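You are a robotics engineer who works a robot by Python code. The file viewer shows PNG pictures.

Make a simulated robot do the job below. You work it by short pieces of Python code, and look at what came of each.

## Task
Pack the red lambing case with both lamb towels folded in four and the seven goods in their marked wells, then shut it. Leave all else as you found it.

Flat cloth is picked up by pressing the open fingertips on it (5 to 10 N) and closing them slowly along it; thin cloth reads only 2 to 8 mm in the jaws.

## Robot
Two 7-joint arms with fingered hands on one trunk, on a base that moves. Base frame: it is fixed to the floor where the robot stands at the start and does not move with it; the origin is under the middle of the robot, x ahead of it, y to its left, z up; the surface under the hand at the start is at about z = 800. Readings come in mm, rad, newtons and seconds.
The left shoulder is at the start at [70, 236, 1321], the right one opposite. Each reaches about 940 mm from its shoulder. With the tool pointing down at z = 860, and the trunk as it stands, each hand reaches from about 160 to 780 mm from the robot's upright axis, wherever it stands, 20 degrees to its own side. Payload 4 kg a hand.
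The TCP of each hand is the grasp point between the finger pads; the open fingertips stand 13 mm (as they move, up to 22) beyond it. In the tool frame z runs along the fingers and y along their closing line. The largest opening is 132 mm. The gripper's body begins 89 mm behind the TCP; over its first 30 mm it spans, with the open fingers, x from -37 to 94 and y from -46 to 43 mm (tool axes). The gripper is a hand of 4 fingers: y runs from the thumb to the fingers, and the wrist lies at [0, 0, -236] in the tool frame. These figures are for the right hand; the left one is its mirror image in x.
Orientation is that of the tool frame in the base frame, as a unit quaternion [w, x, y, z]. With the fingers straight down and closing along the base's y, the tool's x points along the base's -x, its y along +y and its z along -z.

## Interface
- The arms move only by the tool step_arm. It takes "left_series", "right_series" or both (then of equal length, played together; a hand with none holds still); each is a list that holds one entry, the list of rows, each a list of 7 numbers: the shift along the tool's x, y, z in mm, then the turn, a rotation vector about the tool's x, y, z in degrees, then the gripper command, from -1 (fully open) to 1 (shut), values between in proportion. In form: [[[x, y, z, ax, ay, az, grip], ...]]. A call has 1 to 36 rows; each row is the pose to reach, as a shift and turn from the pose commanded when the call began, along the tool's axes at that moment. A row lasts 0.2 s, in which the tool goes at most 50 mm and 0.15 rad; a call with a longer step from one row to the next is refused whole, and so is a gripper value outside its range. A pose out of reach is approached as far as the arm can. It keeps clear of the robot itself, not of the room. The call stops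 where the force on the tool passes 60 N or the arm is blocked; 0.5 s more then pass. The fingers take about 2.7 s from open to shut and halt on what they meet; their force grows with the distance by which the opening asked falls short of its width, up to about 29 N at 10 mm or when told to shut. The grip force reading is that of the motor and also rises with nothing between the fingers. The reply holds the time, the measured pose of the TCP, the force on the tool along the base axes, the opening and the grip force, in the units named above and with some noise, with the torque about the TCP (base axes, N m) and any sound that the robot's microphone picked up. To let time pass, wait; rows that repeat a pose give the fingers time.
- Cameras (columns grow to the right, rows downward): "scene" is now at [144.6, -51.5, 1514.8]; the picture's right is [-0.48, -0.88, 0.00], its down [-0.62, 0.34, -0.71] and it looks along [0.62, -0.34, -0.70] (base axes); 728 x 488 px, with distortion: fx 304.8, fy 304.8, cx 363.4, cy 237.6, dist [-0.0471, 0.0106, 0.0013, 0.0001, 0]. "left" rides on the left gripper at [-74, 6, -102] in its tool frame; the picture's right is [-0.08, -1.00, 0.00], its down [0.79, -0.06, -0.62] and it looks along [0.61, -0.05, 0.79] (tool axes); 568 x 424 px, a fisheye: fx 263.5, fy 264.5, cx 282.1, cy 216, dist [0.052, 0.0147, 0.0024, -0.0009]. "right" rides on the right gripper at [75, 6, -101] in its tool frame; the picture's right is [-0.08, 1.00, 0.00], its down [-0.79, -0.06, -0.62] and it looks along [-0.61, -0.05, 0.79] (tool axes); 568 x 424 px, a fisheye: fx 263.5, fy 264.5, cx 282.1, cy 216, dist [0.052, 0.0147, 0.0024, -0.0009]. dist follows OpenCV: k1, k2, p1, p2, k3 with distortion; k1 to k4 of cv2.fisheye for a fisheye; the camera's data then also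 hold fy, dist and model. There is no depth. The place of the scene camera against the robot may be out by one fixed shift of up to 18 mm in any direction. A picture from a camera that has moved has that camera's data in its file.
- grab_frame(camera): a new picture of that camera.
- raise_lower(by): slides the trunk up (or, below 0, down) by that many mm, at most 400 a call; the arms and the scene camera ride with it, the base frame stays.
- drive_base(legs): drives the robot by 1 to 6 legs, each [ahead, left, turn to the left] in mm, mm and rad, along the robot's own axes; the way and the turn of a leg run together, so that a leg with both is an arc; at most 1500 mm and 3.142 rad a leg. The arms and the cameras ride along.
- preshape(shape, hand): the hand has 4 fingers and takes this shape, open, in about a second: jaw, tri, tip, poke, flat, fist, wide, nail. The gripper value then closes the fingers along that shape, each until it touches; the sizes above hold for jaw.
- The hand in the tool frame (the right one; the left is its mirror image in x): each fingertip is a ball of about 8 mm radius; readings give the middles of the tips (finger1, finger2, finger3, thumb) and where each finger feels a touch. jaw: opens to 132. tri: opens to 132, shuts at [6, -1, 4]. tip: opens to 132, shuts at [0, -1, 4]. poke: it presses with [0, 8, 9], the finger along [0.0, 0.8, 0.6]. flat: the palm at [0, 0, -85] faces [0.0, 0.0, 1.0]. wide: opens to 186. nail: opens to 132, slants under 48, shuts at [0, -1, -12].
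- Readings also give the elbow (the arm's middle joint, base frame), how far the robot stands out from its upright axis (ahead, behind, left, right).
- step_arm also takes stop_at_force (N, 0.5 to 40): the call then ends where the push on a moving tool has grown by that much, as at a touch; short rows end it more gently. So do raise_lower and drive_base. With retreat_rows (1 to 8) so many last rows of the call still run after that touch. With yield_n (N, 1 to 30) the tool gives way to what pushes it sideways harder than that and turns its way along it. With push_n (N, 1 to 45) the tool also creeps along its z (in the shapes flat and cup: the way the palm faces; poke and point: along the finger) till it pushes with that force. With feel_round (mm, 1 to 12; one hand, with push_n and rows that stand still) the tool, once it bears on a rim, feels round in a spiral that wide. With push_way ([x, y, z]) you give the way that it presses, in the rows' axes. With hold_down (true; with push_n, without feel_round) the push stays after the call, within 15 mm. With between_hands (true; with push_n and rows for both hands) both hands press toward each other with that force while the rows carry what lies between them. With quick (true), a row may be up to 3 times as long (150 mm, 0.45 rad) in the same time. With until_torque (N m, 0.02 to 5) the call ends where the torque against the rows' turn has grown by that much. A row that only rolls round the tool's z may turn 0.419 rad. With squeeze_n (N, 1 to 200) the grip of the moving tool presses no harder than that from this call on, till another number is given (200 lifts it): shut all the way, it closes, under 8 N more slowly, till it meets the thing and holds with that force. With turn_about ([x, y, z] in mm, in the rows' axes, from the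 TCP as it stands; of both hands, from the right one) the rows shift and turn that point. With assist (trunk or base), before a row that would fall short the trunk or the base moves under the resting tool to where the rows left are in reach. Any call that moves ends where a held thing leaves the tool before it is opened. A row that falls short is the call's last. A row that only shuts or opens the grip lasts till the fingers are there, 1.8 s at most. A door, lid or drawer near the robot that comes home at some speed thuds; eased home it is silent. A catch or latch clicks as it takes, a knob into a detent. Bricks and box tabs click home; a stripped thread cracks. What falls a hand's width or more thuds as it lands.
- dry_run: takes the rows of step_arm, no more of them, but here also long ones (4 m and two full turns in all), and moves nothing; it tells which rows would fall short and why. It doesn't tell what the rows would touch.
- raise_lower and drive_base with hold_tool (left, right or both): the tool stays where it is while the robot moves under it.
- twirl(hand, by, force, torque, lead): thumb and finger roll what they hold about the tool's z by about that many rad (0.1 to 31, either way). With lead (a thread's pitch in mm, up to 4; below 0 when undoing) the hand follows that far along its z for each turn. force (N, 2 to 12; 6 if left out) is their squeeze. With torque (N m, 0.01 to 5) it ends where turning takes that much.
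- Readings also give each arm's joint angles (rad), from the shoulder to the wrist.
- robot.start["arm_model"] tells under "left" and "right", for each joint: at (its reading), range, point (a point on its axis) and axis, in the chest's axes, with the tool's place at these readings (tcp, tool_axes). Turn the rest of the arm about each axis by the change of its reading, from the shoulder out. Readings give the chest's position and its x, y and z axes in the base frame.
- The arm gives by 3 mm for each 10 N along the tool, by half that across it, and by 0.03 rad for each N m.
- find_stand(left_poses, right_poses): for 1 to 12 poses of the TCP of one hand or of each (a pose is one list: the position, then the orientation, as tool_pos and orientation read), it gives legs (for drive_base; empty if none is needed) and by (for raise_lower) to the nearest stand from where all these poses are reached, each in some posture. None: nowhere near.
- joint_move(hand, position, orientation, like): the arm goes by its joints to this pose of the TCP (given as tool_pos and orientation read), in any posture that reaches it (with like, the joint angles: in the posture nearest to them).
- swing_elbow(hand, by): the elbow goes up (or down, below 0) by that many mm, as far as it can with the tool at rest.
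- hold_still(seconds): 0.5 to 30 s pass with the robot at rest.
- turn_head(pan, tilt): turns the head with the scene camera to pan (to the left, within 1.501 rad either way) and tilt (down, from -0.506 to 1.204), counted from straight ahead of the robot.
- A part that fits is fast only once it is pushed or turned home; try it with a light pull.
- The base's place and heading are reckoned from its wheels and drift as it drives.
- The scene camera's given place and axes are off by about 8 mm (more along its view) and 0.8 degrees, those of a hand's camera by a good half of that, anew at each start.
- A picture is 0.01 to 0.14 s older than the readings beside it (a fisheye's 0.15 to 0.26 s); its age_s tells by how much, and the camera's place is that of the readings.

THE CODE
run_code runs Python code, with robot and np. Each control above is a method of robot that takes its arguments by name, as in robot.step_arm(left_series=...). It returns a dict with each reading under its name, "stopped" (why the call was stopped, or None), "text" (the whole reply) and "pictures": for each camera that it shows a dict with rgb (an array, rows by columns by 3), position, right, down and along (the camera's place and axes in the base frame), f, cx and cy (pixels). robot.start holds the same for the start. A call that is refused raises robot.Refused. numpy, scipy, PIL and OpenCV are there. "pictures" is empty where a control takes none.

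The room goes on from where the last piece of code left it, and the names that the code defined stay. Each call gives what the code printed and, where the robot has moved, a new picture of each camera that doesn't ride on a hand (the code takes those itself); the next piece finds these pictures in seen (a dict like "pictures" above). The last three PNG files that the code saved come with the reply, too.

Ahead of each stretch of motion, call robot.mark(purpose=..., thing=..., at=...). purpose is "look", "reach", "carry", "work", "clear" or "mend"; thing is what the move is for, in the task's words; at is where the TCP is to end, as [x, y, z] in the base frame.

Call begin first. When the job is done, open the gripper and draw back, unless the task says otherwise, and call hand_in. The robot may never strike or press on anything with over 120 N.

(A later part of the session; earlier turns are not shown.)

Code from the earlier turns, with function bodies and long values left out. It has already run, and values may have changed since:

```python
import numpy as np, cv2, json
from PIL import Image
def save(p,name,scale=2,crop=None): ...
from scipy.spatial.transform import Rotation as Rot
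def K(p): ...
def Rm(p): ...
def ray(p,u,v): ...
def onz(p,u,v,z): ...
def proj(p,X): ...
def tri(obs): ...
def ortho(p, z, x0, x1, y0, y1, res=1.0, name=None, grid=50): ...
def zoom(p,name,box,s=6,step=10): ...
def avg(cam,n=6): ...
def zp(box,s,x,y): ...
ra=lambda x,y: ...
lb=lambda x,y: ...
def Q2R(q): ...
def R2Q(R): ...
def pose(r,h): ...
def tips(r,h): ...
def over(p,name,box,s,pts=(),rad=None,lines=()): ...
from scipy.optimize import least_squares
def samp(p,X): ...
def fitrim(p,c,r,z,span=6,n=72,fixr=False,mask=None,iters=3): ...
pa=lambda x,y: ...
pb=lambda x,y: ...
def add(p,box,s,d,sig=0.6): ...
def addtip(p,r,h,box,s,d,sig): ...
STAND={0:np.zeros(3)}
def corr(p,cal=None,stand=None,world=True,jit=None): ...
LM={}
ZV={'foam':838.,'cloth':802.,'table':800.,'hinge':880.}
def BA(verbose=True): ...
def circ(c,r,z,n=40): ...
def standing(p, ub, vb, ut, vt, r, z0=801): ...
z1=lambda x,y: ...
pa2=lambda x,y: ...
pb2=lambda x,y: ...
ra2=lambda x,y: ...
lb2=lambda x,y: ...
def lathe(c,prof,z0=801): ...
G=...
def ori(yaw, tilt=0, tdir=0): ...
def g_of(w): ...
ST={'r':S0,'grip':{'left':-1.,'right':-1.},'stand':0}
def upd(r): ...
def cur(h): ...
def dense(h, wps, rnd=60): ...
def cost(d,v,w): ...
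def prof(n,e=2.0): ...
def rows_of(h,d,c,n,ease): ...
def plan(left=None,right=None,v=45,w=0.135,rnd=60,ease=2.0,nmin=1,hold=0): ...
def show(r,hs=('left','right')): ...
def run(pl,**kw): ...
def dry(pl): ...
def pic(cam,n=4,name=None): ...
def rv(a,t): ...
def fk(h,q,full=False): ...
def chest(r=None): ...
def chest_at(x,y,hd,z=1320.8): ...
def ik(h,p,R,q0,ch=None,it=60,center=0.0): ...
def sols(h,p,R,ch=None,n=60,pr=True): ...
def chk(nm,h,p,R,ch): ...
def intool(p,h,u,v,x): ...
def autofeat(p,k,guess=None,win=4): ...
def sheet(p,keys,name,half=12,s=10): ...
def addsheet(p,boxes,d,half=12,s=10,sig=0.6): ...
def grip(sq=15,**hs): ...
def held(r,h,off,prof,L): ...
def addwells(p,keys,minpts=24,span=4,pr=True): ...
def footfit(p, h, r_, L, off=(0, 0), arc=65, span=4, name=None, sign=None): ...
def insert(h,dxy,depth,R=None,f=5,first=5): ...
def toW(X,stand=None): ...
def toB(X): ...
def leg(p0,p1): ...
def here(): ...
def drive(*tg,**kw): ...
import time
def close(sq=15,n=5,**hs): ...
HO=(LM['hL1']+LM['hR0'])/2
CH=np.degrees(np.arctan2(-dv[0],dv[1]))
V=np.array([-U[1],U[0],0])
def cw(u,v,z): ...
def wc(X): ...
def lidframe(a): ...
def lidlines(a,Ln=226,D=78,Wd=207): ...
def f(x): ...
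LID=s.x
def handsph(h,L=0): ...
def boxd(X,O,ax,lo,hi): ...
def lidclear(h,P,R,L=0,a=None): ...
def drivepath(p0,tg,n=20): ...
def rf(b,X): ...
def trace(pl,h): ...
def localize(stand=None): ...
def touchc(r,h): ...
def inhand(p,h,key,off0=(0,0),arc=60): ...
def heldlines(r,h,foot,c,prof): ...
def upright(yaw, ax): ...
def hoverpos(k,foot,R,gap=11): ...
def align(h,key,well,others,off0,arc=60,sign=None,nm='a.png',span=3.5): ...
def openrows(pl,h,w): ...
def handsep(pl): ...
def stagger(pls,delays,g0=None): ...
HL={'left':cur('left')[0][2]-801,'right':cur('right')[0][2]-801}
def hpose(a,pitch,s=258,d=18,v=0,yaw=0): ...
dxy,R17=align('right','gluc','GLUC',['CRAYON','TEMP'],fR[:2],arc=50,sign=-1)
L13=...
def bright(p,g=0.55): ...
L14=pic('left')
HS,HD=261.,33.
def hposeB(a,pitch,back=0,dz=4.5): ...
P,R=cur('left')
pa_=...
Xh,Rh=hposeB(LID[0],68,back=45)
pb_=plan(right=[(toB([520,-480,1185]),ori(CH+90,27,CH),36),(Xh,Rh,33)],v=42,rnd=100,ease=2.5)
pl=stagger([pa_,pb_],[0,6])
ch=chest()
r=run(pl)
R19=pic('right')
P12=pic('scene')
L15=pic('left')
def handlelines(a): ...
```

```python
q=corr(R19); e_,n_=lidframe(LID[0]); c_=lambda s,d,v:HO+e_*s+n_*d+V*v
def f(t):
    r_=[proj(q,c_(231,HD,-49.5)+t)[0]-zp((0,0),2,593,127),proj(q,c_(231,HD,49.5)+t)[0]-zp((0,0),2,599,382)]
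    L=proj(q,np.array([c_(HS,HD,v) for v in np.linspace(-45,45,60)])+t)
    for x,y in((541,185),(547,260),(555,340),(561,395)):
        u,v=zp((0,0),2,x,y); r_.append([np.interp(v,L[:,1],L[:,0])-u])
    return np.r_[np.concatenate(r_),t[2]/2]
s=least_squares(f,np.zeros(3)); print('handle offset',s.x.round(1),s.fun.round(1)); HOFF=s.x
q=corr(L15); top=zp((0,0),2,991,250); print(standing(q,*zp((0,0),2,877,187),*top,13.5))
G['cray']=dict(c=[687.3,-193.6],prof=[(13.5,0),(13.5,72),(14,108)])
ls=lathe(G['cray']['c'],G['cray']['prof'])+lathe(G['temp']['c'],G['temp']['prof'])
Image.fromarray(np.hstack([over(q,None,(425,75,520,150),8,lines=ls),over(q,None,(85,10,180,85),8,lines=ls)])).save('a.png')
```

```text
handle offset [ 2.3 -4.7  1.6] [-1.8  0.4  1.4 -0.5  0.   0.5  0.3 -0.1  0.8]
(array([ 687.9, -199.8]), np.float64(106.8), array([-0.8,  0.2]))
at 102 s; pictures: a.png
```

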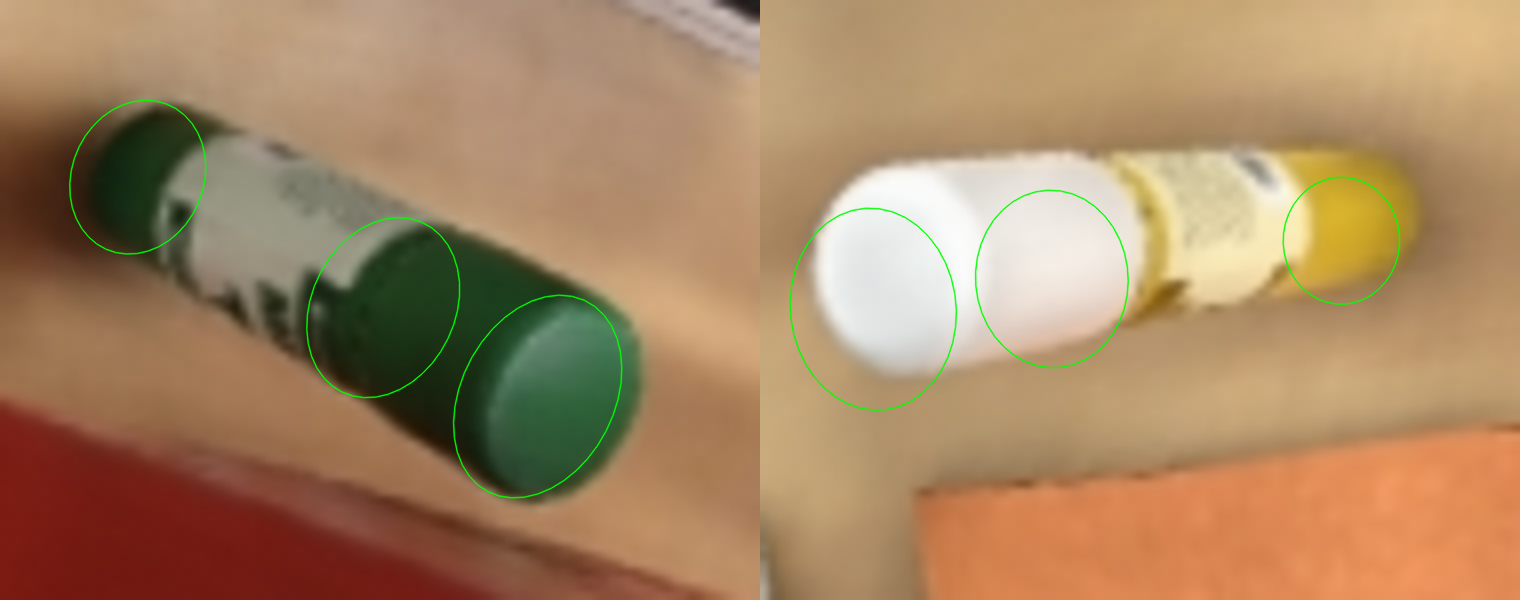

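```python
add(L15,(0,0),2,dict(oFL=(209,144),oFR=(610,156),wFR=(168,152),oNR=(547,538),cardL=(437,12),tNL=(75,488)),.8)
add(L15,(85,10),8,dict(capT=(890-760,270)),.8)
addwells(L13,['CRAYON']); addwells(R17,['CRAYON','TEMP']); addwells(P12,['CRAYON','TEMP'])
t=time.time(); BA(); print(time.time()-t)
```

```text
CRAYON offset [0.92 0.09] n 51 med 0.28
CRAYON offset [-1.38 -1.93] n 68 med 0.29
TEMP offset [-1.22 -1.49] n 66 med 0.28
CRAYON offset [-3.89  1.44] n 66 med 0.28
TEMP offset [-3.76  1.62] n 56 med 0.33
L0 rms 0.21 {}
L0 tips [[0.6, -1.5], [-1.1, -2.1], [-0.1, -4.3], [-0.4, -1.1]]
L15 rms 0.29 {}
L22 rms 0.38 {}
L3 rms 0.42 {}
L3 tips [[-0.6, 2.1], [1.9, 0.4], [-0.6, 0.5], [2.4, 4.4]]
L33 rms 0.83 {'oFL': [-0.8, -1.6], 'capJ': [-0.5, 1.6]}
L40 rms 0.57 {}
L45 rms 0.17 {}
L50 rms 0.5 {}
P0 rms 0.32 {}
P0 tips [[0.7, 0.2], [-1.4, -0.0], [-0.4, 0.4], [-0.3, 0.9], [-0.2, 0.2], [0.1, 0.0]]
P1 rms 0.29 {}
P1 tips [[0.6, 0.4], [-0.8, -0.4], [0.5, 0.2], [0.8, 0.4], [1.1, -0.5]]
R0 rms 0.21 {}
R0 tips [[0.7, 1.8], [0.7, -1.5], [-0.0, -1.2], [-0.0, 2.5]]
R16 rms 0.21 {}
R34 rms 0.68 {'oNL': [0.2, 1.4]}
R4 rms 0.34 {}
R41 rms 0.14 {}
R42 rms 0.12 {}
R9 rms 0.27 {}
S14 rms 0.24 {}
S2 rms 0.22 {}
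S21 rms 0.15 {}
S32 rms 0.3 {}
S39 rms 0.24 {}
S49 rms 0.16 {}
{'scene': [4.59, 4.87, -8.67, 0.45, 0.15, 0.35], 'left': [-4.5, 0.42, -5.63, -0.08, 0.44, -0.57], 'right': [0.11, 7.8, -3.01, -0.09, 0.24, 0.11], 'shift': [-1.39, -7.86, -3.4], 'tipoff': [0.48, -0.53, 1.29]}
{'foam': 840.8, 'cloth': 803.9, 'table': 800.4, 'hinge': 881.9} {0: [0.0, 0.0, 0.0], 1: [4.02, 4.07, 0.23], 2: [3.29, -1.34, 0.24], 3: [6.37, 4.49, 0.45], 4: [5.17, -1.62, 0.45]}
{'CRAYON': [429.4, -472.2, 840.8], 'FEED': [509.7, -336.3, 840.8], 'GEL': [494.8, -473.4, 840.9], 'GLUC': [406.1, -410.1, 840.8], 'NAVEL': [502.0, -408.6, 840.8], 'RINGS': [419.4, -333.8, 840.7], 'TEMP': [374.5, -466.2, 840.9], 'capB': [796.9, 508.9, 926.9], 'capG': [852.0, 157.4, 904.8], 'capJ': [946.5, 296.7, 876.3], 'capN': [829.3, 344.6, 921.1], 'capT': [754.9, 172.8, 922.4], 'cardL': [781.8, 96.7, 803.4], 'cardTL': [928.7, 78.6, 1064.8], 'cardTR': [880.9, -339.7, 1062.4], 'divB': [563.9, -291.9, 869.6], 'hL0': [582.2, -198.9, 881.9], 'hL1': [587.2, -149.3, 881.9], 'hR0': [552.0, -476.1, 881.9], 'hR1': [557.5, -426.6, 882.0], 'oFL': [723.8, 259.6, 804.0], 'oFR': [693.9, -2.5, 804.0], 'oNL': [384.7, 304.0, 803.9], 'oNR': [353.9, 43.0, 803.9], 'tFL': [1053.8, 549.1, 800.4], 'tNL': [393.8, 619.1, 800.3], 'tNR': [268.3, -529.4, 800.4], 'teat': [396.0, -2.7, 937.6], 'wFL': [757.2, 557.5, 803.9], 'wFR': [725.9, 295.1, 803.8], 'wNL': [417.6, 603.0, 804.1], 'wNR': [385.7, 340.1, 803.9]}
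20.142850875854492
at 102 s; pictures: none, as the robot has not moved
```

```python
HO=(LM['hL1']+LM['hR0'])/2
q=corr(R19); s=least_squares(f,np.zeros(3)); print('handle offset',s.x.round(1),s.fun.round(1)); HOFF=s.x
q=corr(L15); cc=standing(q,*zp((425,75),8,95,160),*zp((425,75),8,561,403),13.5,z0=ZV['table']); print(cc)
G['cray']['c']=cc[0]; G['temp']['c']=LM['capT'][:2]
Xh,Rh=hposeB(LID[0],68); Xh=Xh+HOFF*[1,1,.5]; print(Xh)
robot.mark(purpose='reach',thing='lid handle',at=list(Xh))
r=run(plan(right=[(Xh,Rh,32)],v=14,ease=1.5))
R20=pic('right'); over(corr(R20),'a.png',(130,40,440,300),4,lines=[l+HOFF for l in handlelines(LID[0])[:1]],pts=[toW(t) for t in tips(r,'right')],rad=8)
```

```text
handle offset [ 2.2 -2.6  1.9] [-1.7  0.5  1.2 -0.7  0.2  0.6  0.2 -0.2  1. ]
(array([ 684. , -195.8]), np.float64(108.2), array([ 1.6, -0.4]))
[ 640.98635462 -326.87419753 1137.62012879]
t 103.1 stopped: None
right [ 639.9 -324.3 1137.2] yaw 83.3 z [ 0.369 -0.037 -0.929] F [0.2, 0.4, 0.0] M [-0.01, -0.04, -0.01] gap 32.3 gf 0.1 q [2.009, -0.236, -1.974, 1.012, -1.087, 0.333, -0.635] elb [252.0, -427.5, 1446.0]
  > right joints allow a turn about the tool's z of: [4.014, -1.745]
at 103 s; pictures: scene, a.png
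```

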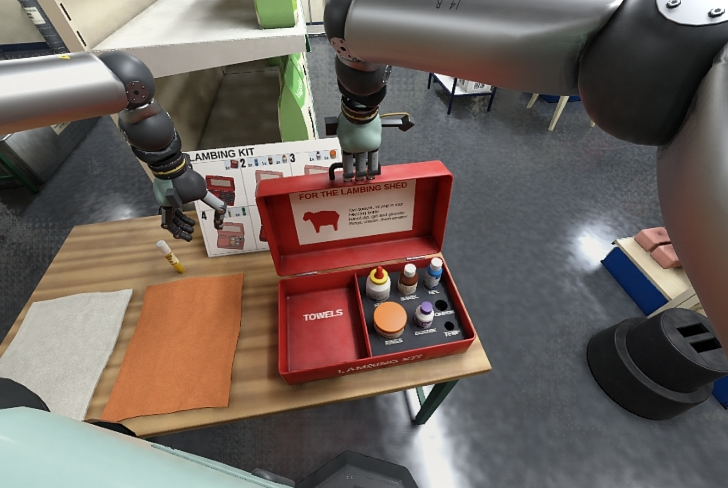

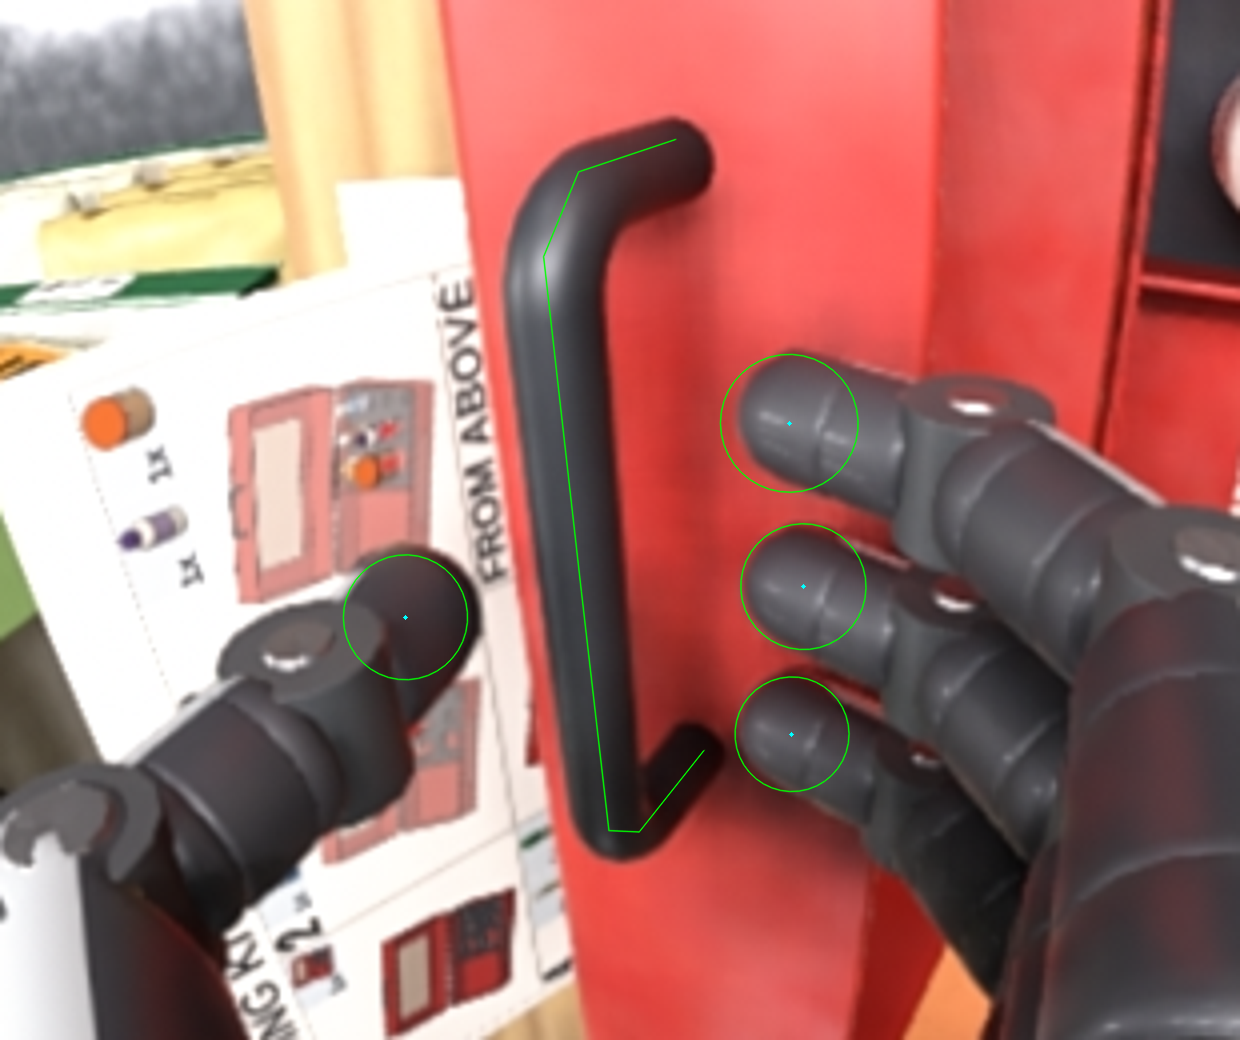

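```python
robot.mark(purpose='work',thing='lid handle',at=list(cur('right')[0]))
r=close(15,4,right=(0,-1,0))
R21=pic('right'); zoom(R21,'a.png',(130,40,440,300),3)
```

```text
t 105.4 stopped: None
right [ 640.1 -325.8 1137.6] yaw 83.2 z [ 0.371 -0.039 -0.928] F [1.6, 0.1, 0.1] M [0.02, -0.01, -0.02] gap 7.9 gf 15.0 q [2.007, -0.237, -1.976, 1.005, -1.087, 0.335, -0.637] elb [250.8, -424.9, 1447.1]
  > left_mean force: [-0.02, 0.12, -0.07]
  > right_mean force: [1.19, -0.05, 0.56]
  > right_touch: [[23.3, 4.9, 5.7], [-0.2, 5.1, 6.0], [-23.7, 4.8, 5.5], [1.0, -7.5, 4.5]]
  > right joints allow a turn about the tool's z of: [4.014, -1.571]
right [[22.8, 10.8, 5.9], [-0.6, 11.1, 5.1], [-23.2, 11.8, 4.8], [-0.2, -14.6, 2.7]]
at 105 s; pictures: scene, a.png
```

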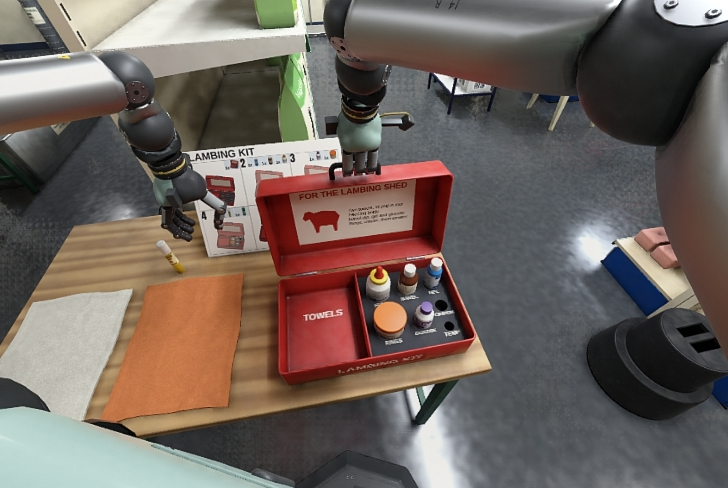

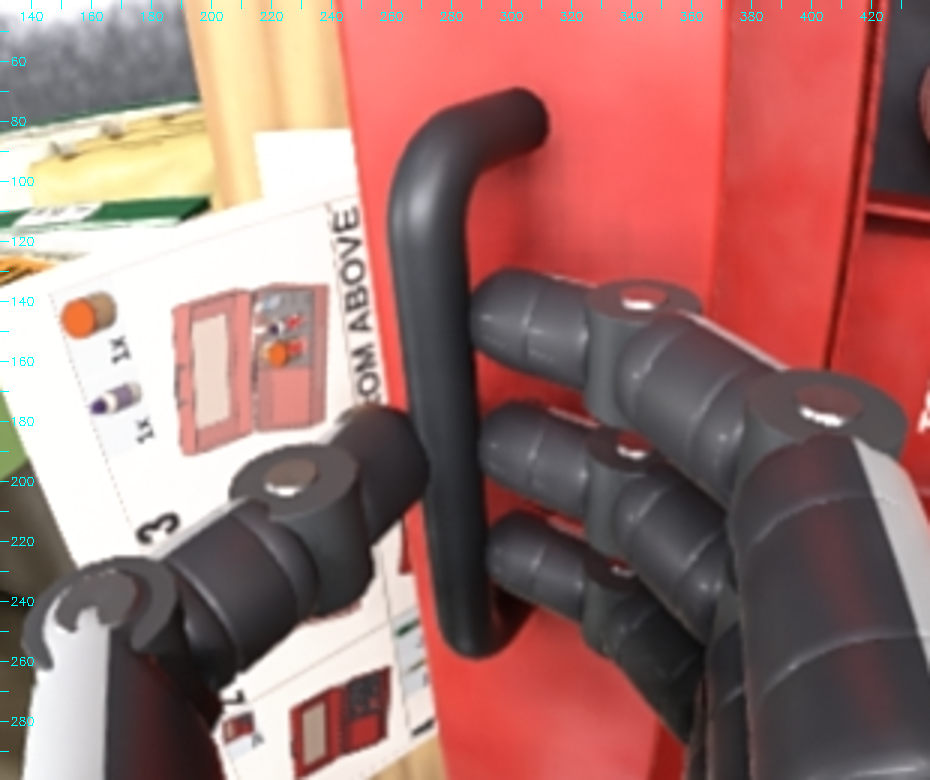

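```python
BAR=np.array([0,-1.3,5.3])
def arcrows(h,dlid,dhand,n,ease=2.0,dr=0):
    # turn the held bar about the hinge by dlid degrees (positive = closing), the hand by dhand
    P,R=cur(h); Hb=toB(HO); Vb=Rot.from_euler('z',-STAND[ST['stand']][2],degrees=True).apply(V); B0=P+R@BAR; rel=B0-Hb; al=Vb*(rel@Vb); rad=rel-al; rows=[]
    for s in prof(n,ease)[0]:
        Bn=Hb+al+Rot.from_rotvec(-Vb*np.radians(dlid*s)).apply(rad)*(1+dr*s/np.linalg.norm(rad)); Rn=Rot.from_rotvec(-Vb*np.radians(dhand*s)).as_matrix()@R; Pn=Bn-Rn@BAR
        rows.append([*map(float,R.T@(Pn-P)),*map(float,np.degrees(Rot.from_matrix(R.T@Rn).as_rotvec())),ST['grip'][h]])
    return {h+'_series':[rows]}
def barstate(h='right'):
    P,R=cur(h); c=wc(toW(P+R@BAR)); z=c[2]-HO[2]; return round(float(np.hypot(c[0],z)),1),round(float(np.degrees(np.arctan2(z,-c[0]))-np.degrees(np.arctan2(HD,HS))),1),round(float(c[1]),1)
print(barstate())
pl=arcrows('right',12,8,8,1.5); print([p.round().tolist() for p,R in trace(pl,'right')],trace(pl,'right')[-1][1][:,2].round(2))
P13=pic('scene')
r=run(pl,stop_at_force=12); print(barstate())
```

```text
(264.0, 100.7, -1.4)
[[637.0, -325.0, 1138.0], [629.0, -325.0, 1141.0], [621.0, -324.0, 1143.0], [613.0, -323.0, 1144.0], [605.0, -322.0, 1146.0], [597.0, -321.0, 1147.0], [589.0, -320.0, 1148.0], [586.0, -320.0, 1148.0]] [ 0.5  -0.05 -0.87]
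t 108.3 stopped: None
right [ 586.2 -318.9 1147.9] yaw 83.2 z [ 0.496 -0.055 -0.866] F [1.0, 1.2, 1.0] M [0.02, -0.06, 0.0] gap 7.8 gf 15.2 q [2.059, -0.017, -1.866, 1.506, -1.068, 0.03, -0.407] elb [220.1, -491.7, 1474.6]
  > right_touch: [[23.4, 5.2, 6.3], [-0.1, 4.8, 5.5], [-22.7, 5.0, 5.6], [0.4, -6.8, 5.2]]
  > right joints allow a turn about the tool's z of: [3.491, -2.967]
(263.5, 88.7, -0.6)
at 108 s; pictures: scene
```

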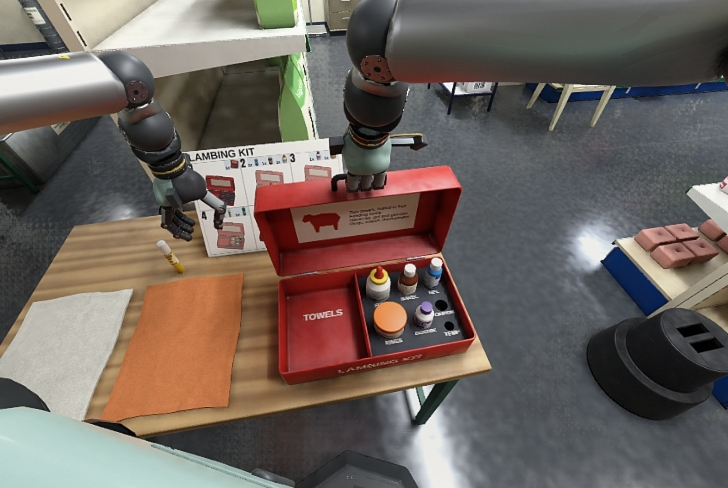

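```python
pr_=arcrows('right',38.5,25,12,2.5)
cb=toB([*G['cray']['c']+[.7,0],948]); Rc=ori(CH-STAND[ST['stand']][2])
pl_=plan(left=[(cb+[0,0,60],Rc),(cb,None,44)],v=34,rnd=60,ease=2.5)
pl=stagger([pr_,pl_],[0,7]); d=dry(pl); print(handsep(pl))
angs=[88.7-38.5*s for s in prof(12,2.5)[0]]; angs+=[angs[-1]]*20
print([round(lidclear('left',toW(p),R,0,a)) for (p,R),a in zip(trace(pl,'left'),angs)], lidclear('left',toW(cb+[0,0,-49]),Rc,0,50.2))
```

```text
18 rows; every row is in reach
left fingertips at the last pose, as now bent (base frame): [[705.0, -171.0, 940.0], [682.0, -169.0, 940.0], [659.0, -166.0, 940.0], [675.0, -230.0, 941.0]]
right fingertips at the last pose, as now bent (base frame): [[412.0, -323.0, 1094.0], [414.0, -300.0, 1094.0], [417.0, -277.0, 1095.0], [427.0, -302.0, 1116.0]]
[235, 240, 250, 261, 273, 282, 289, 293, 290, 279, 264, 247, 229, 213, 198, 195, 198, 197]
[64, 64, 65, 68, 73, 79, 85, 87, 82, 72, 64, 64, 52, 50, 47, 31, 19, 16] 11.877532841831048
at 108 s; pictures: scene
```

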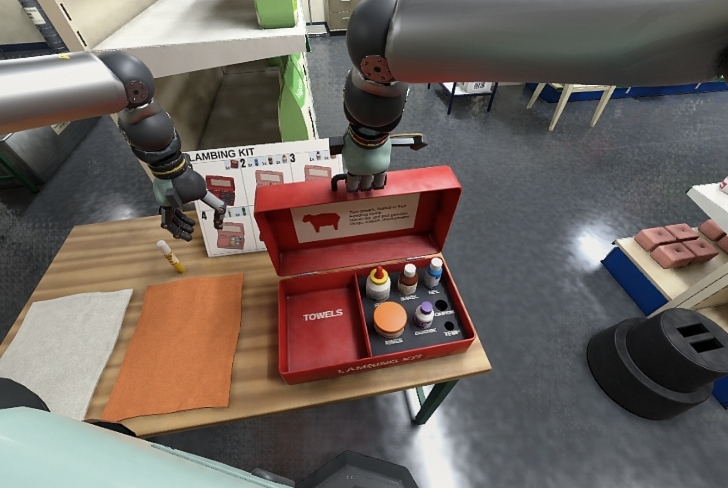

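```python
robot.mark(purpose='work',thing='lid, tipped forward to free the crayon',at=list(trace(pl,'right')[-1][0]))
r=run(pl); print(barstate())
L16=pic('left'); G['cray']['prof']=[(13.5,0),(14,72),(14,108)]
over(corr(L16),'a.png',(100,40,470,330),3,lines=lathe(G['cray']['c'],G['cray']['prof'],ZV['table'])+lidlines(barstate()[1],231,76,207))
fc=footfit(L16,'left',13.5,cur('left')[0][2]-ZV['table'])
```

```text
t 112.5 stopped: None
left [ 678.7 -199.3  944.8] yaw -6.5 z [-0.001  0.01  -1.   ] F [0.3, -0.3, -0.2] M [0.04, 0.01, 0.02] gap 44.3 gf 0.0 q [1.778, 0.541, -2.185, 1.286, -1.134, 0.305, -1.962] elb [521.4, 18.4, 1363.4]
right [ 414.2 -300.9 1106.5] yaw 83.0 z [ 0.812 -0.091 -0.577] F [-1.4, 2.2, 1.3] M [-0.04, -0.03, -0.01] gap 7.3 gf 14.8 q [2.199, -0.119, -2.007, 2.402, -1.265, -0.764, 0.6] elb [214.6, -449.2, 1507.8]
  > right_touch: [[22.8, 3.7, 7.6], [0.1, 3.9, 5.9], [-22.2, 3.8, 6.4], [-0.6, -7.5, 6.3]]
  > left joints allow a turn about the tool's z of: [1.222, -5.061]
  > right joints allow a turn about the tool's z of: [2.443, -3.316]
(265.3, 49.8, -2.2)
foot in tool [ 2.47 -3.06] inliers 27 of 41
at 112 s; pictures: scene, a.png
```

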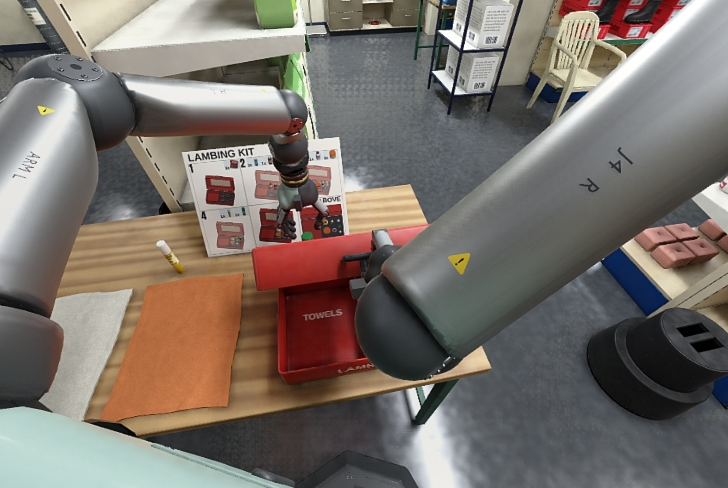

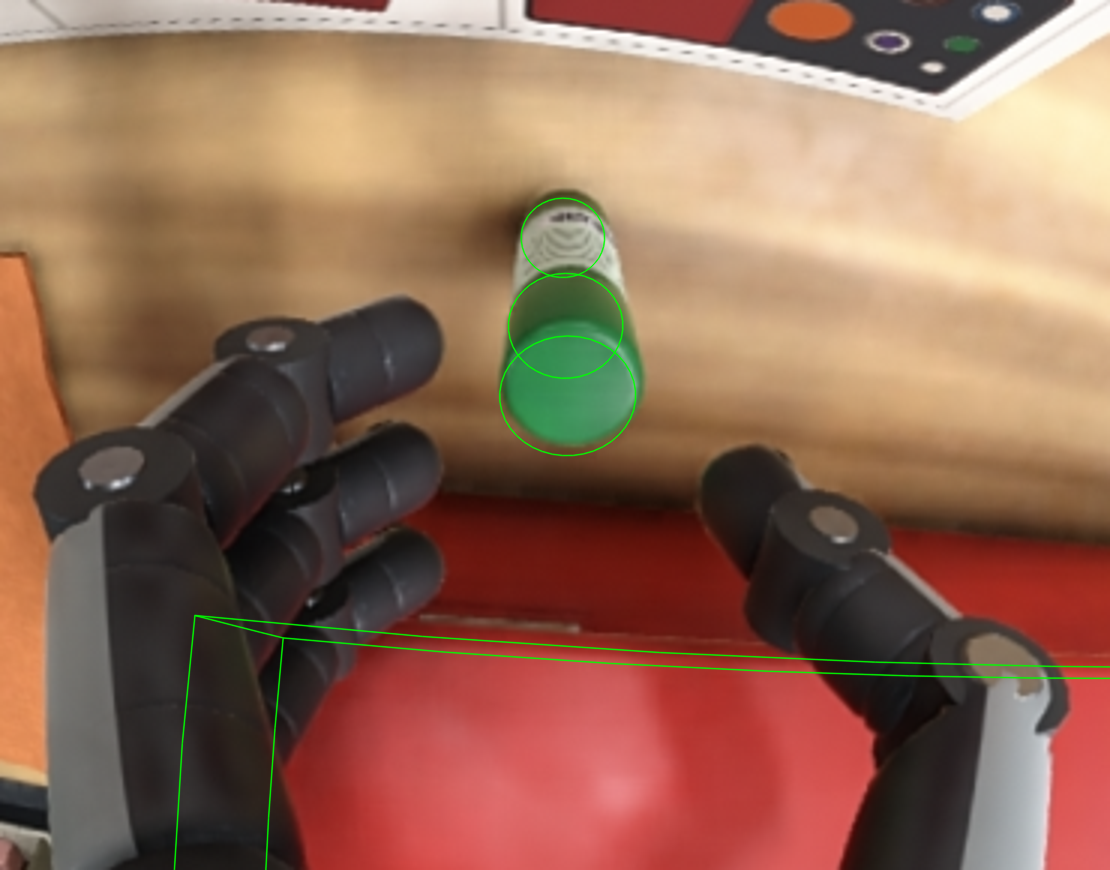

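```python
q=corr(L16); cc=standing(q,*zp((100,40),3,567,188),*zp((100,40),3,573,386),13.5,z0=ZV['table']); print(cc)
X,e=tri([(q,)+zp((100,40),3,573,386),(corr(L15),)+zp((425,75),8,561,403)]); print(X,e)
G['cray']['c']=(cc[0]+X[:2])/2 if np.linalg.norm(cc[0]-X[:2])<3 else cc[0]
cb=toB([*G['cray']['c'],899.5]); print(cb)
robot.mark(purpose='reach',thing='crayon',at=list(cb))
r=run(plan(left=[(cb,Rc,43)],v=16,ease=1.5))
L17=pic('left'); over(corr(L17),'a.png',(170,60,400,290),4,lines=lathe(G['cray']['c'],G['cray']['prof'],ZV['table']),pts=[toW(t) for t in tips(r,'left')],rad=8)
P,R=cur('left'); print('crayon in tool',(R.T@(toB([*G['cray']['c'],894])-P)).round(1))
```

```text
(array([ 687.2, -198.1]), np.float64(108.7), array([-0. ,  1.1]))
[ 685.67991713 -197.11389921  907.27024029] [0.4, 0.4]
[ 680.68440512 -201.42519062  899.5       ]
t 113.9 stopped: None
left [ 679.8 -201.4  899.5] yaw -6.7 z [ 0.002 -0.006 -1.   ] F [0.1, 0.0, 0.2] M [0.03, 0.0, 0.01] gap 43.4 gf 0.1 q [1.689, 0.525, -2.192, 1.236, -1.059, 0.269, -1.967] elb [519.1, 15.2, 1337.5]
  > right_touch: [[23.0, 4.4, 7.3], [-0.2, 4.4, 6.4], [-23.3, 4.9, 6.0], [-0.3, -7.2, 5.3]]
  > left joints allow a turn about the tool's z of: [1.222, -5.236]
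crayon in tool [-0.9  0.1  5.5]
at 114 s; pictures: scene, a.png
```

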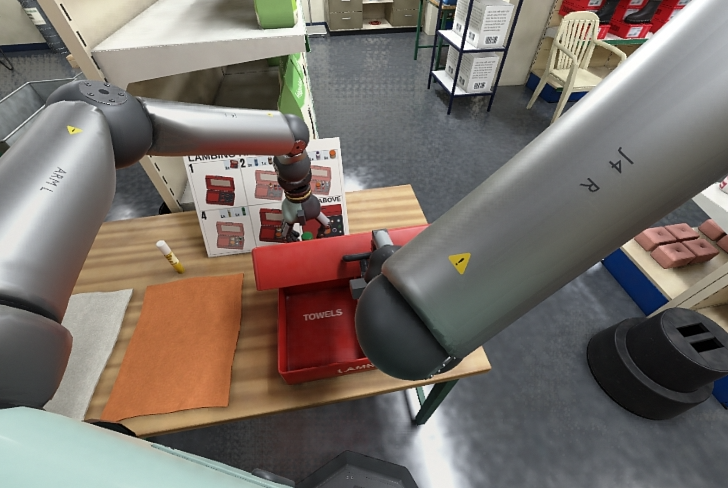

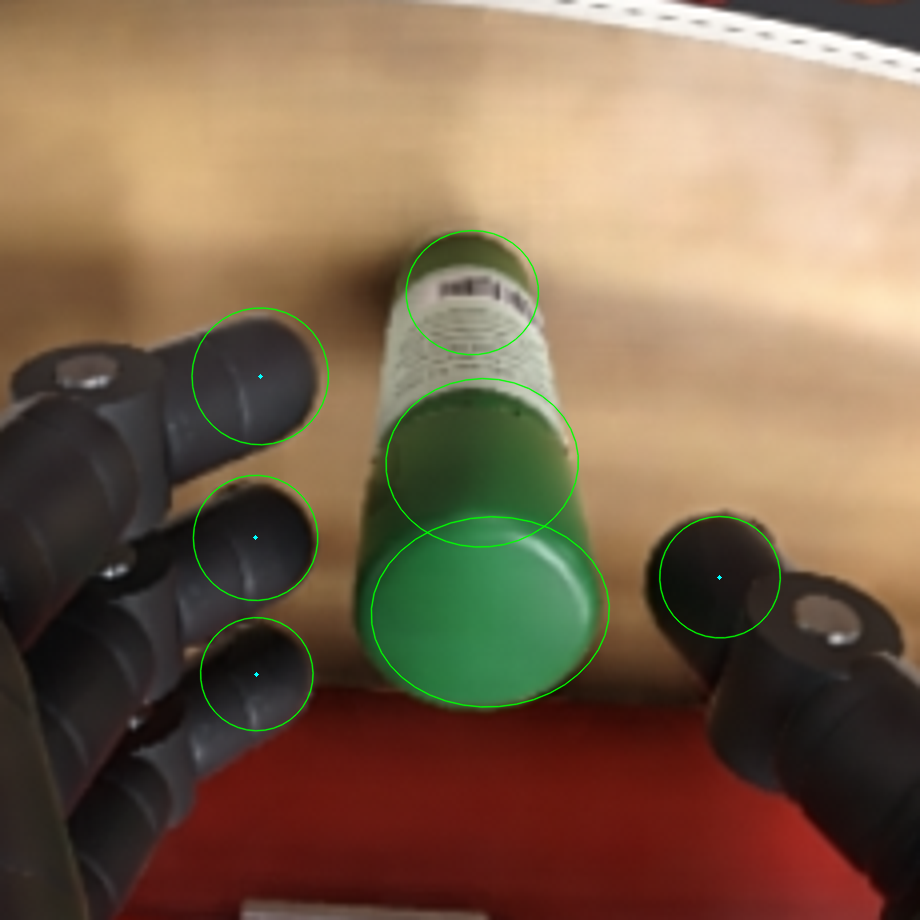

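```python
robot.mark(purpose='work',thing='crayon',at=list(cur('left')[0]))
r=close(15,5,left=(-.5,1.3,0))
HL['left']=cur('left')[0][2]-ZV['table']-.5
L18=pic('left'); over(corr(L18),'a.png',(170,60,400,290),4,lines=lathe(G['cray']['c'],G['cray']['prof'],ZV['table']))
```

```text
t 116.2 stopped: None
left [ 680.3 -200.2  900.2] yaw -6.7 z [ 0.004 -0.006 -1.   ] F [-0.8, 0.2, -0.4] M [0.0, 0.0, -0.03] gap 16.3 gf 15.0 q [1.689, 0.527, -2.192, 1.236, -1.059, 0.271, -1.97] elb [519.3, 13.6, 1334.9]
  > left_mean force: [0.13, -0.07, 0.31]
  > left_touch: [-, [0.5, 17.3, 5.0], -, [-0.6, -12.1, 2.8]]
  > right_mean force: [-1.23, 1.34, 1.37]
  > right_touch: [[23.2, 4.2, 6.5], [0.9, 4.2, 6.5], [-23.1, 4.1, 6.1], [0.2, -7.1, 5.0]]
  > left joints allow a turn about the tool's z of: [1.222, -5.236]
left [[-23.4, 3.8, 3.8], [-0.6, 23.4, 5.5], [22.6, 4.8, 4.0], [-0.2, -20.0, 2.5]]
at 116 s; pictures: scene, a.png
```

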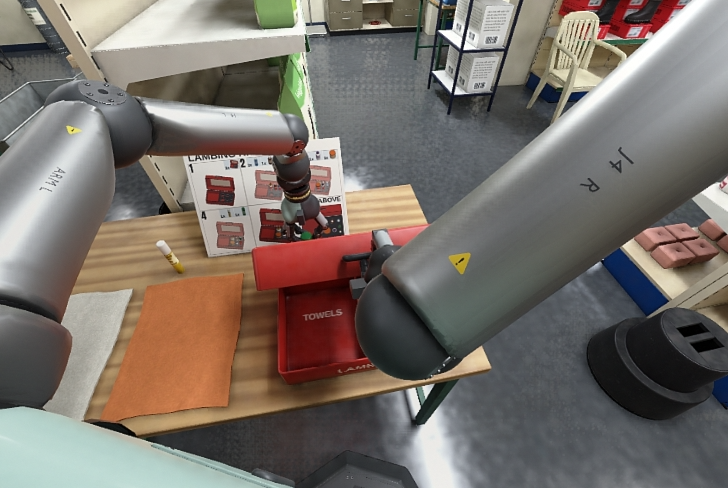

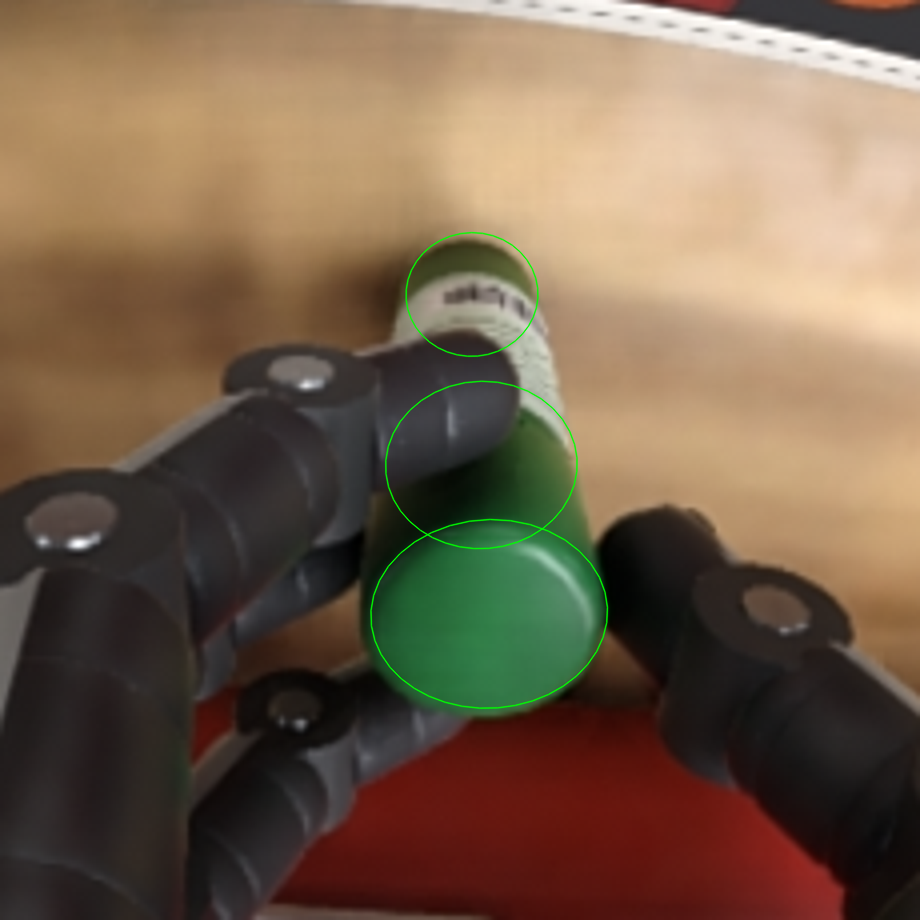

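```python
P,R=cur('left'); a0=barstate()[1]
pl_=plan(left=[(P+[4,0,105],),(toB([680,0,1030]),ori(5)),(toB([560,10,1050]),ori(20))],v=40,rnd=50,ease=2.5)
pr_=arcrows('right',-(100.2-a0),-33,15,3,dr=-1.0)
pl=stagger([pl_,pr_],[0,6]); d=dry(pl); print(handsep(pl))
angs=[a0]*6+[a0+(100.2-a0)*s for s in prof(15,3)[0]]; angs+=[angs[-1]]*20
cl=[round(lidclear('left',toW(p),R,100,a)) for (p,R),a in zip(trace(pl,'left'),angs)]; print(cl)
if 'every row' in d['text'] and min(cl)>8:
    robot.mark(purpose='carry',thing='crayon',at=list(trace(pl,'left')[-1][0]))
    r=run(pl); print(barstate())
    L19=pic('left'); zoom(L19,'a.png',(170,60,400,290),4)
```

```text
21 rows; every row is in reach
left fingertips at the last pose, as now bent (base frame): [[577.0, 19.0, 1046.0], [549.0, 29.0, 1045.0], [533.0, 4.0, 1046.0], [564.0, -11.0, 1047.0]]
right fingertips at the last pose, as now bent (base frame): [[630.0, -348.0, 1131.0], [633.0, -325.0, 1131.0], [635.0, -302.0, 1132.0], [653.0, -327.0, 1141.0]]
[198, 200, 203, 208, 226, 248, 269, 288, 292, 273, 244, 222, 211, 204, 199, 197, 196, 199, 202, 205, 206]
[16, 15, 24, 23, 17, 12, 29, 60, 83, 69, 49, 47, 47, 47, 47, 47, 49, 55, 62, 67, 68]
t 120.9 stopped: None
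left [ 556.7    8.2 1048.5] yaw 19.9 z [ 0.  0. -1.] F [0.6, 0.4, -0.3] M [0.02, 0.0, 0.0] gap 13.3 gf 15.1 q [2.318, 1.262, -2.292, 2.11, -1.464, 0.176, -1.475] elb [434.4, 262.4, 1386.1]
right [ 638.7 -326.4 1141.8] yaw 83.5 z [ 0.373 -0.035 -0.927] F [-3.0, 0.1, 5.9] M [-0.01, 0.03, -0.04] gap 5.6 gf 5.4 q [2.042, -0.241, -2.023, 1.025, -1.04, 0.382, -0.602] elb [250.1, -420.5, 1455.2]
  > left_touch: [-, [0.2, 18.8, 5.6], -, [0.3, -10.3, 3.2]]
  > right_touch: [[23.2, 4.2, 8.0], [-0.9, 4.4, 8.0], [-23.7, 4.1, 8.1], [0.1, -6.2, 7.5]]
  > left joints allow a turn about the tool's z of: [1.396, -4.363]
  > right joints allow a turn about the tool's z of: [4.014, -1.396]
(267.6, 100.1, -2.1)
at 121 s; pictures: scene, a.png
```

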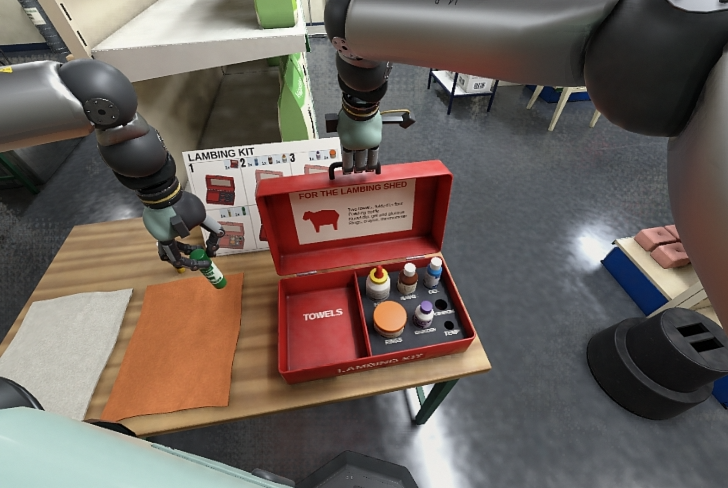

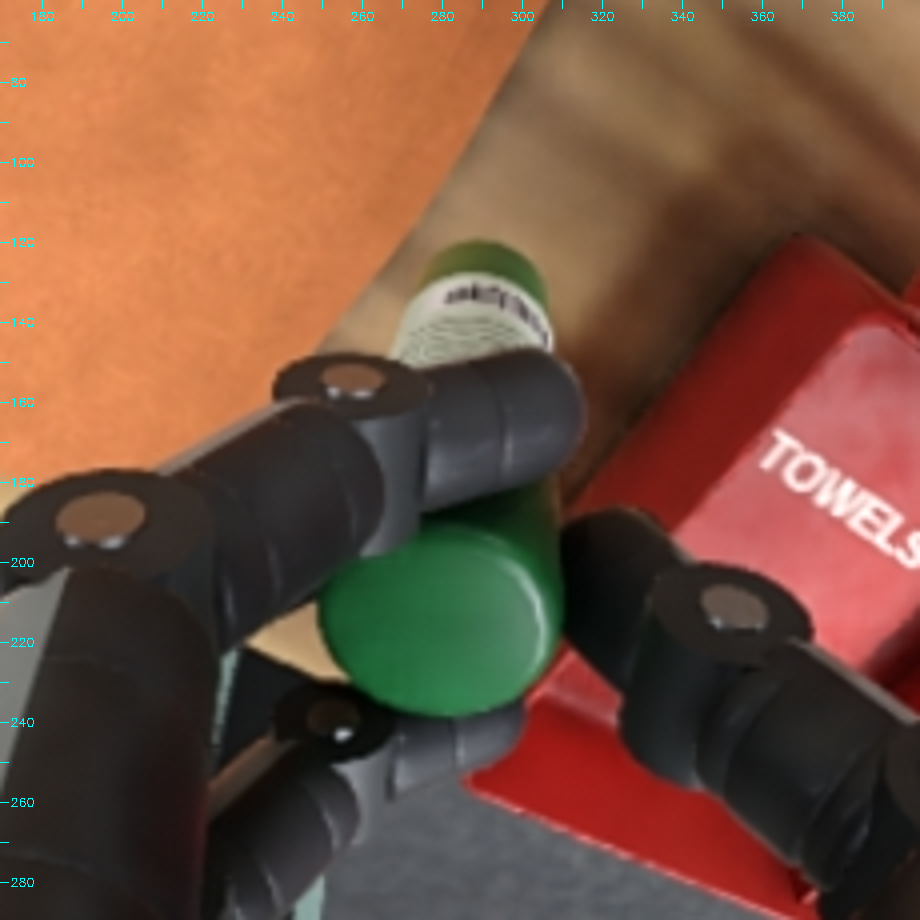

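```python
def intoolz(p,h,u,v,z):
    q=corr(p,world=False); o,d=ray(q,u,v); P,R=pose(p['r'],h); o=R.T@(o-P); d=R.T@d; return o+d*(z-o[2])/d[2]
fC=np.r_[footfit(L19,'left',13.5,HL['left'],(0,1),arc=55),HL['left']]
top=intoolz(L19,'left',*zp((170,60),4,440,622),HL['left']-108); print('top',top.round(1),'foot',fC.round(1))
print('before: top',intoolz(L17,'left',*zp((170,60),4,478,615),HL['left']-108).round(1),footfit(L17,'left',13.5,HL['left'],(0,1),arc=55))
G['cray']['prof']=[(13.5,0),(14.5,72),(14.5,108)]
over(corr(L19,world=False),'a.png',(200,100,370,270),5,lines=heldlines(L19['r'],'left',fC,top,G['cray']['prof']))
```

```text
foot in tool [ 1.  -2.1] inliers 41 of 41
top [ 0.   5.1 -8.7] foot [ 1.  -2.1 99.3]
foot in tool [-0.08  2.42] inliers 41 of 41
before: top [-1.   1.5 -8.7] [-0.08024385  2.41867557]
at 121 s; pictures: a.png
```

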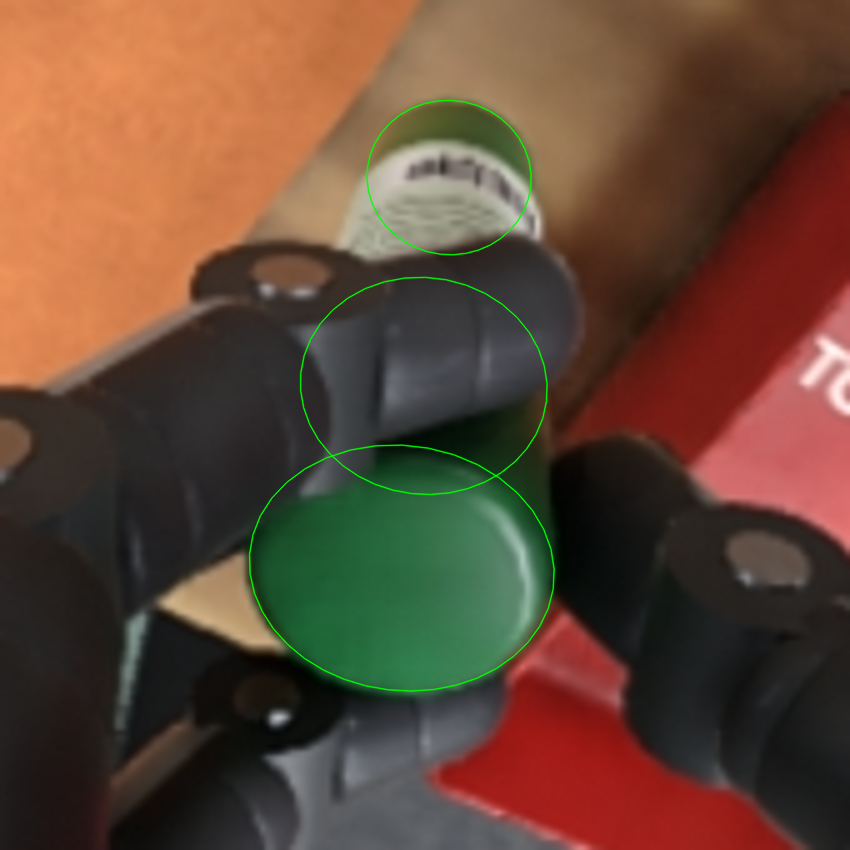

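```python
P,R=cur('right'); ST['grip']['right']=g_of(32); b=here()
pr_=openrows(plan(right=[(P-R[:,2]*45,None,32),(toB([480,-520,1160]),ori(72,12,CH),40),(toB(rf(b,[480,-340,1050])),ori(60),44)],v=44,rnd=60,ease=2),'right',32)
Rc=upright(128,[0.009,-0.068,1]); tg=hoverpos('CRAYON',fC,Rc); print(tg)
pl_=plan(left=[(toB([465,-170,1058]),ori(62)),(np.r_[tg[:2]+[3,25],1050],Rc),(tg+[0,0,40],),(tg,)],v=42,rnd=50,ease=2.5)
pl=stagger([pr_,pl_],[0,4]); d=dry(pl); print(handsep(pl))
print([round(lidclear('left',toW(p),R,100)) for p,R in trace(pl,'left')],[round(lidclear('right',toW(p),R)) for p,R in trace(pl,'right')]); print([p.round().tolist() for p,R in trace(pl,'left')])
```

```text
[ 425.1228443  -471.0483354   951.05383572]
23 rows; every row is in reach
left fingertips at the last pose, as now bent (base frame): [[414.0, -453.0, 950.0], [407.0, -487.0, 947.0], [441.0, -490.0, 951.0], [440.0, -462.0, 948.0]]
right fingertips at the last pose, as now bent (base frame): [[213.0, -673.0, 1044.0], [226.0, -654.0, 1045.0], [237.0, -634.0, 1044.0], [245.0, -665.0, 1045.0]]
[207, 206, 211, 241, 268, 282, 282, 283, 280, 273, 264, 255, 249, 250, 256, 250, 226, 199, 182, 171, 163, 160, 160]
[69, 69, 69, 69, 65, 57, 55, 63, 72, 81, 86, 86, 85, 84, 85, 86, 88, 92, 95, 93, 86, 81, 80] [-9, -5, 17, 35, 38, 63, 67, 76, 92, 115, 145, 178, 212, 248, 283, 310, 319, 319, 319, 319, 319, 319, 319]
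[[557.0, 8.0, 1048.0], [557.0, 8.0, 1048.0], [557.0, 8.0, 1048.0], [557.0, 8.0, 1048.0], [553.0, 2.0, 1049.0], [543.0, -18.0, 1050.0], [525.0, -51.0, 1052.0], [507.0, -83.0, 1053.0], [490.0, -116.0, 1055.0], [473.0, -149.0, 1057.0], [461.0, -182.0, 1057.0], [455.0, -213.0, 1057.0], [451.0, -245.0, 1056.0], [447.0, -277.0, 1055.0], [444.0, -309.0, 1054.0], [440.0, -341.0, 1053.0], [437.0, -373.0, 1052.0], [433.0, -404.0, 1051.0], [430.0, -430.0, 1046.0], [427.0, -457.0, 1023.0], [425.0, -470.0, 984.0], [425.0, -471.0, 959.0], [425.0, -471.0, 951.0]]
at 121 s; pictures: scene
```

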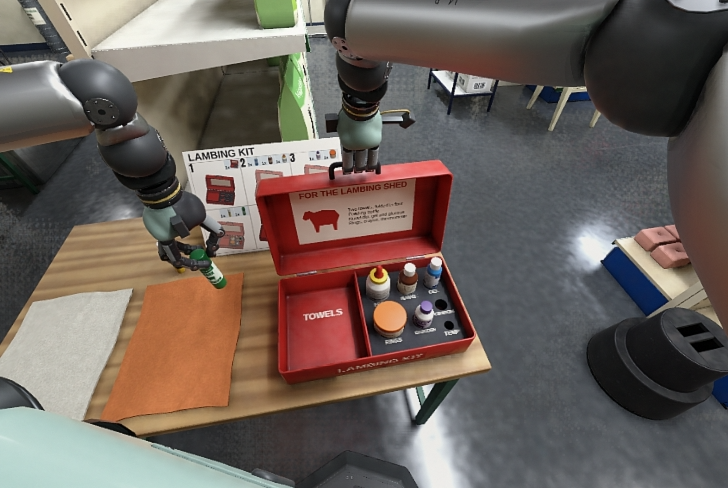

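```python
robot.mark(purpose='carry',thing='crayon',at=list(tg))
r=run(pl)
dxy,L20=align('left','cray','CRAYON',['TEMP'],fC[:2],arc=55)
print('top',intoolz(L20,'left',*zp((170,60),4,440,622),HL['left']-108).round(1))
zoom(bright(L20,.7),'b.png',(170,60,400,290),4)
```

```text
t 128.7 stopped: None
left [ 427.1 -472.5  951.5] yaw 127.5 z [-0.064 -0.035 -0.997] F [0.0, -0.5, 0.2] M [0.01, 0.04, -0.03] gap 11.9 gf 15.5 q [1.726, -0.084, -2.012, 1.23, -1.131, 0.342, 0.977] elb [438.1, -186.3, 1355.5]
right [ 234.7 -660.  1049.1] yaw 59.6 z [-0.001 -0.003 -1.   ] F [-0.4, 0.0, -0.1] M [-0.01, -0.02, -0.03] gap 42.4 gf 0.1 q [2.192, 0.972, -2.244, 1.976, -1.311, 0.248, -0.654] elb [-43.6, -691.0, 1426.2]
  > left_touch: [-, [0.2, 18.4, 5.4], -, [0.2, -10.7, 4.1]]
  > left joints allow a turn about the tool's z of: [4.363, -2.094]
  > right joints allow a turn about the tool's z of: [3.665, -2.269]
TEMP offset [2.29 0.66] n 66 med 0.29
foot in tool [-0.55 -0.34] inliers 36 of 41
foot [ 428.6 -473.6  852.4] well [ 431.7 -471.5] move [3.1 2.1]
top [-1.1  3.6 -8.7]
at 129 s; pictures: scene, a.png, b.png
```

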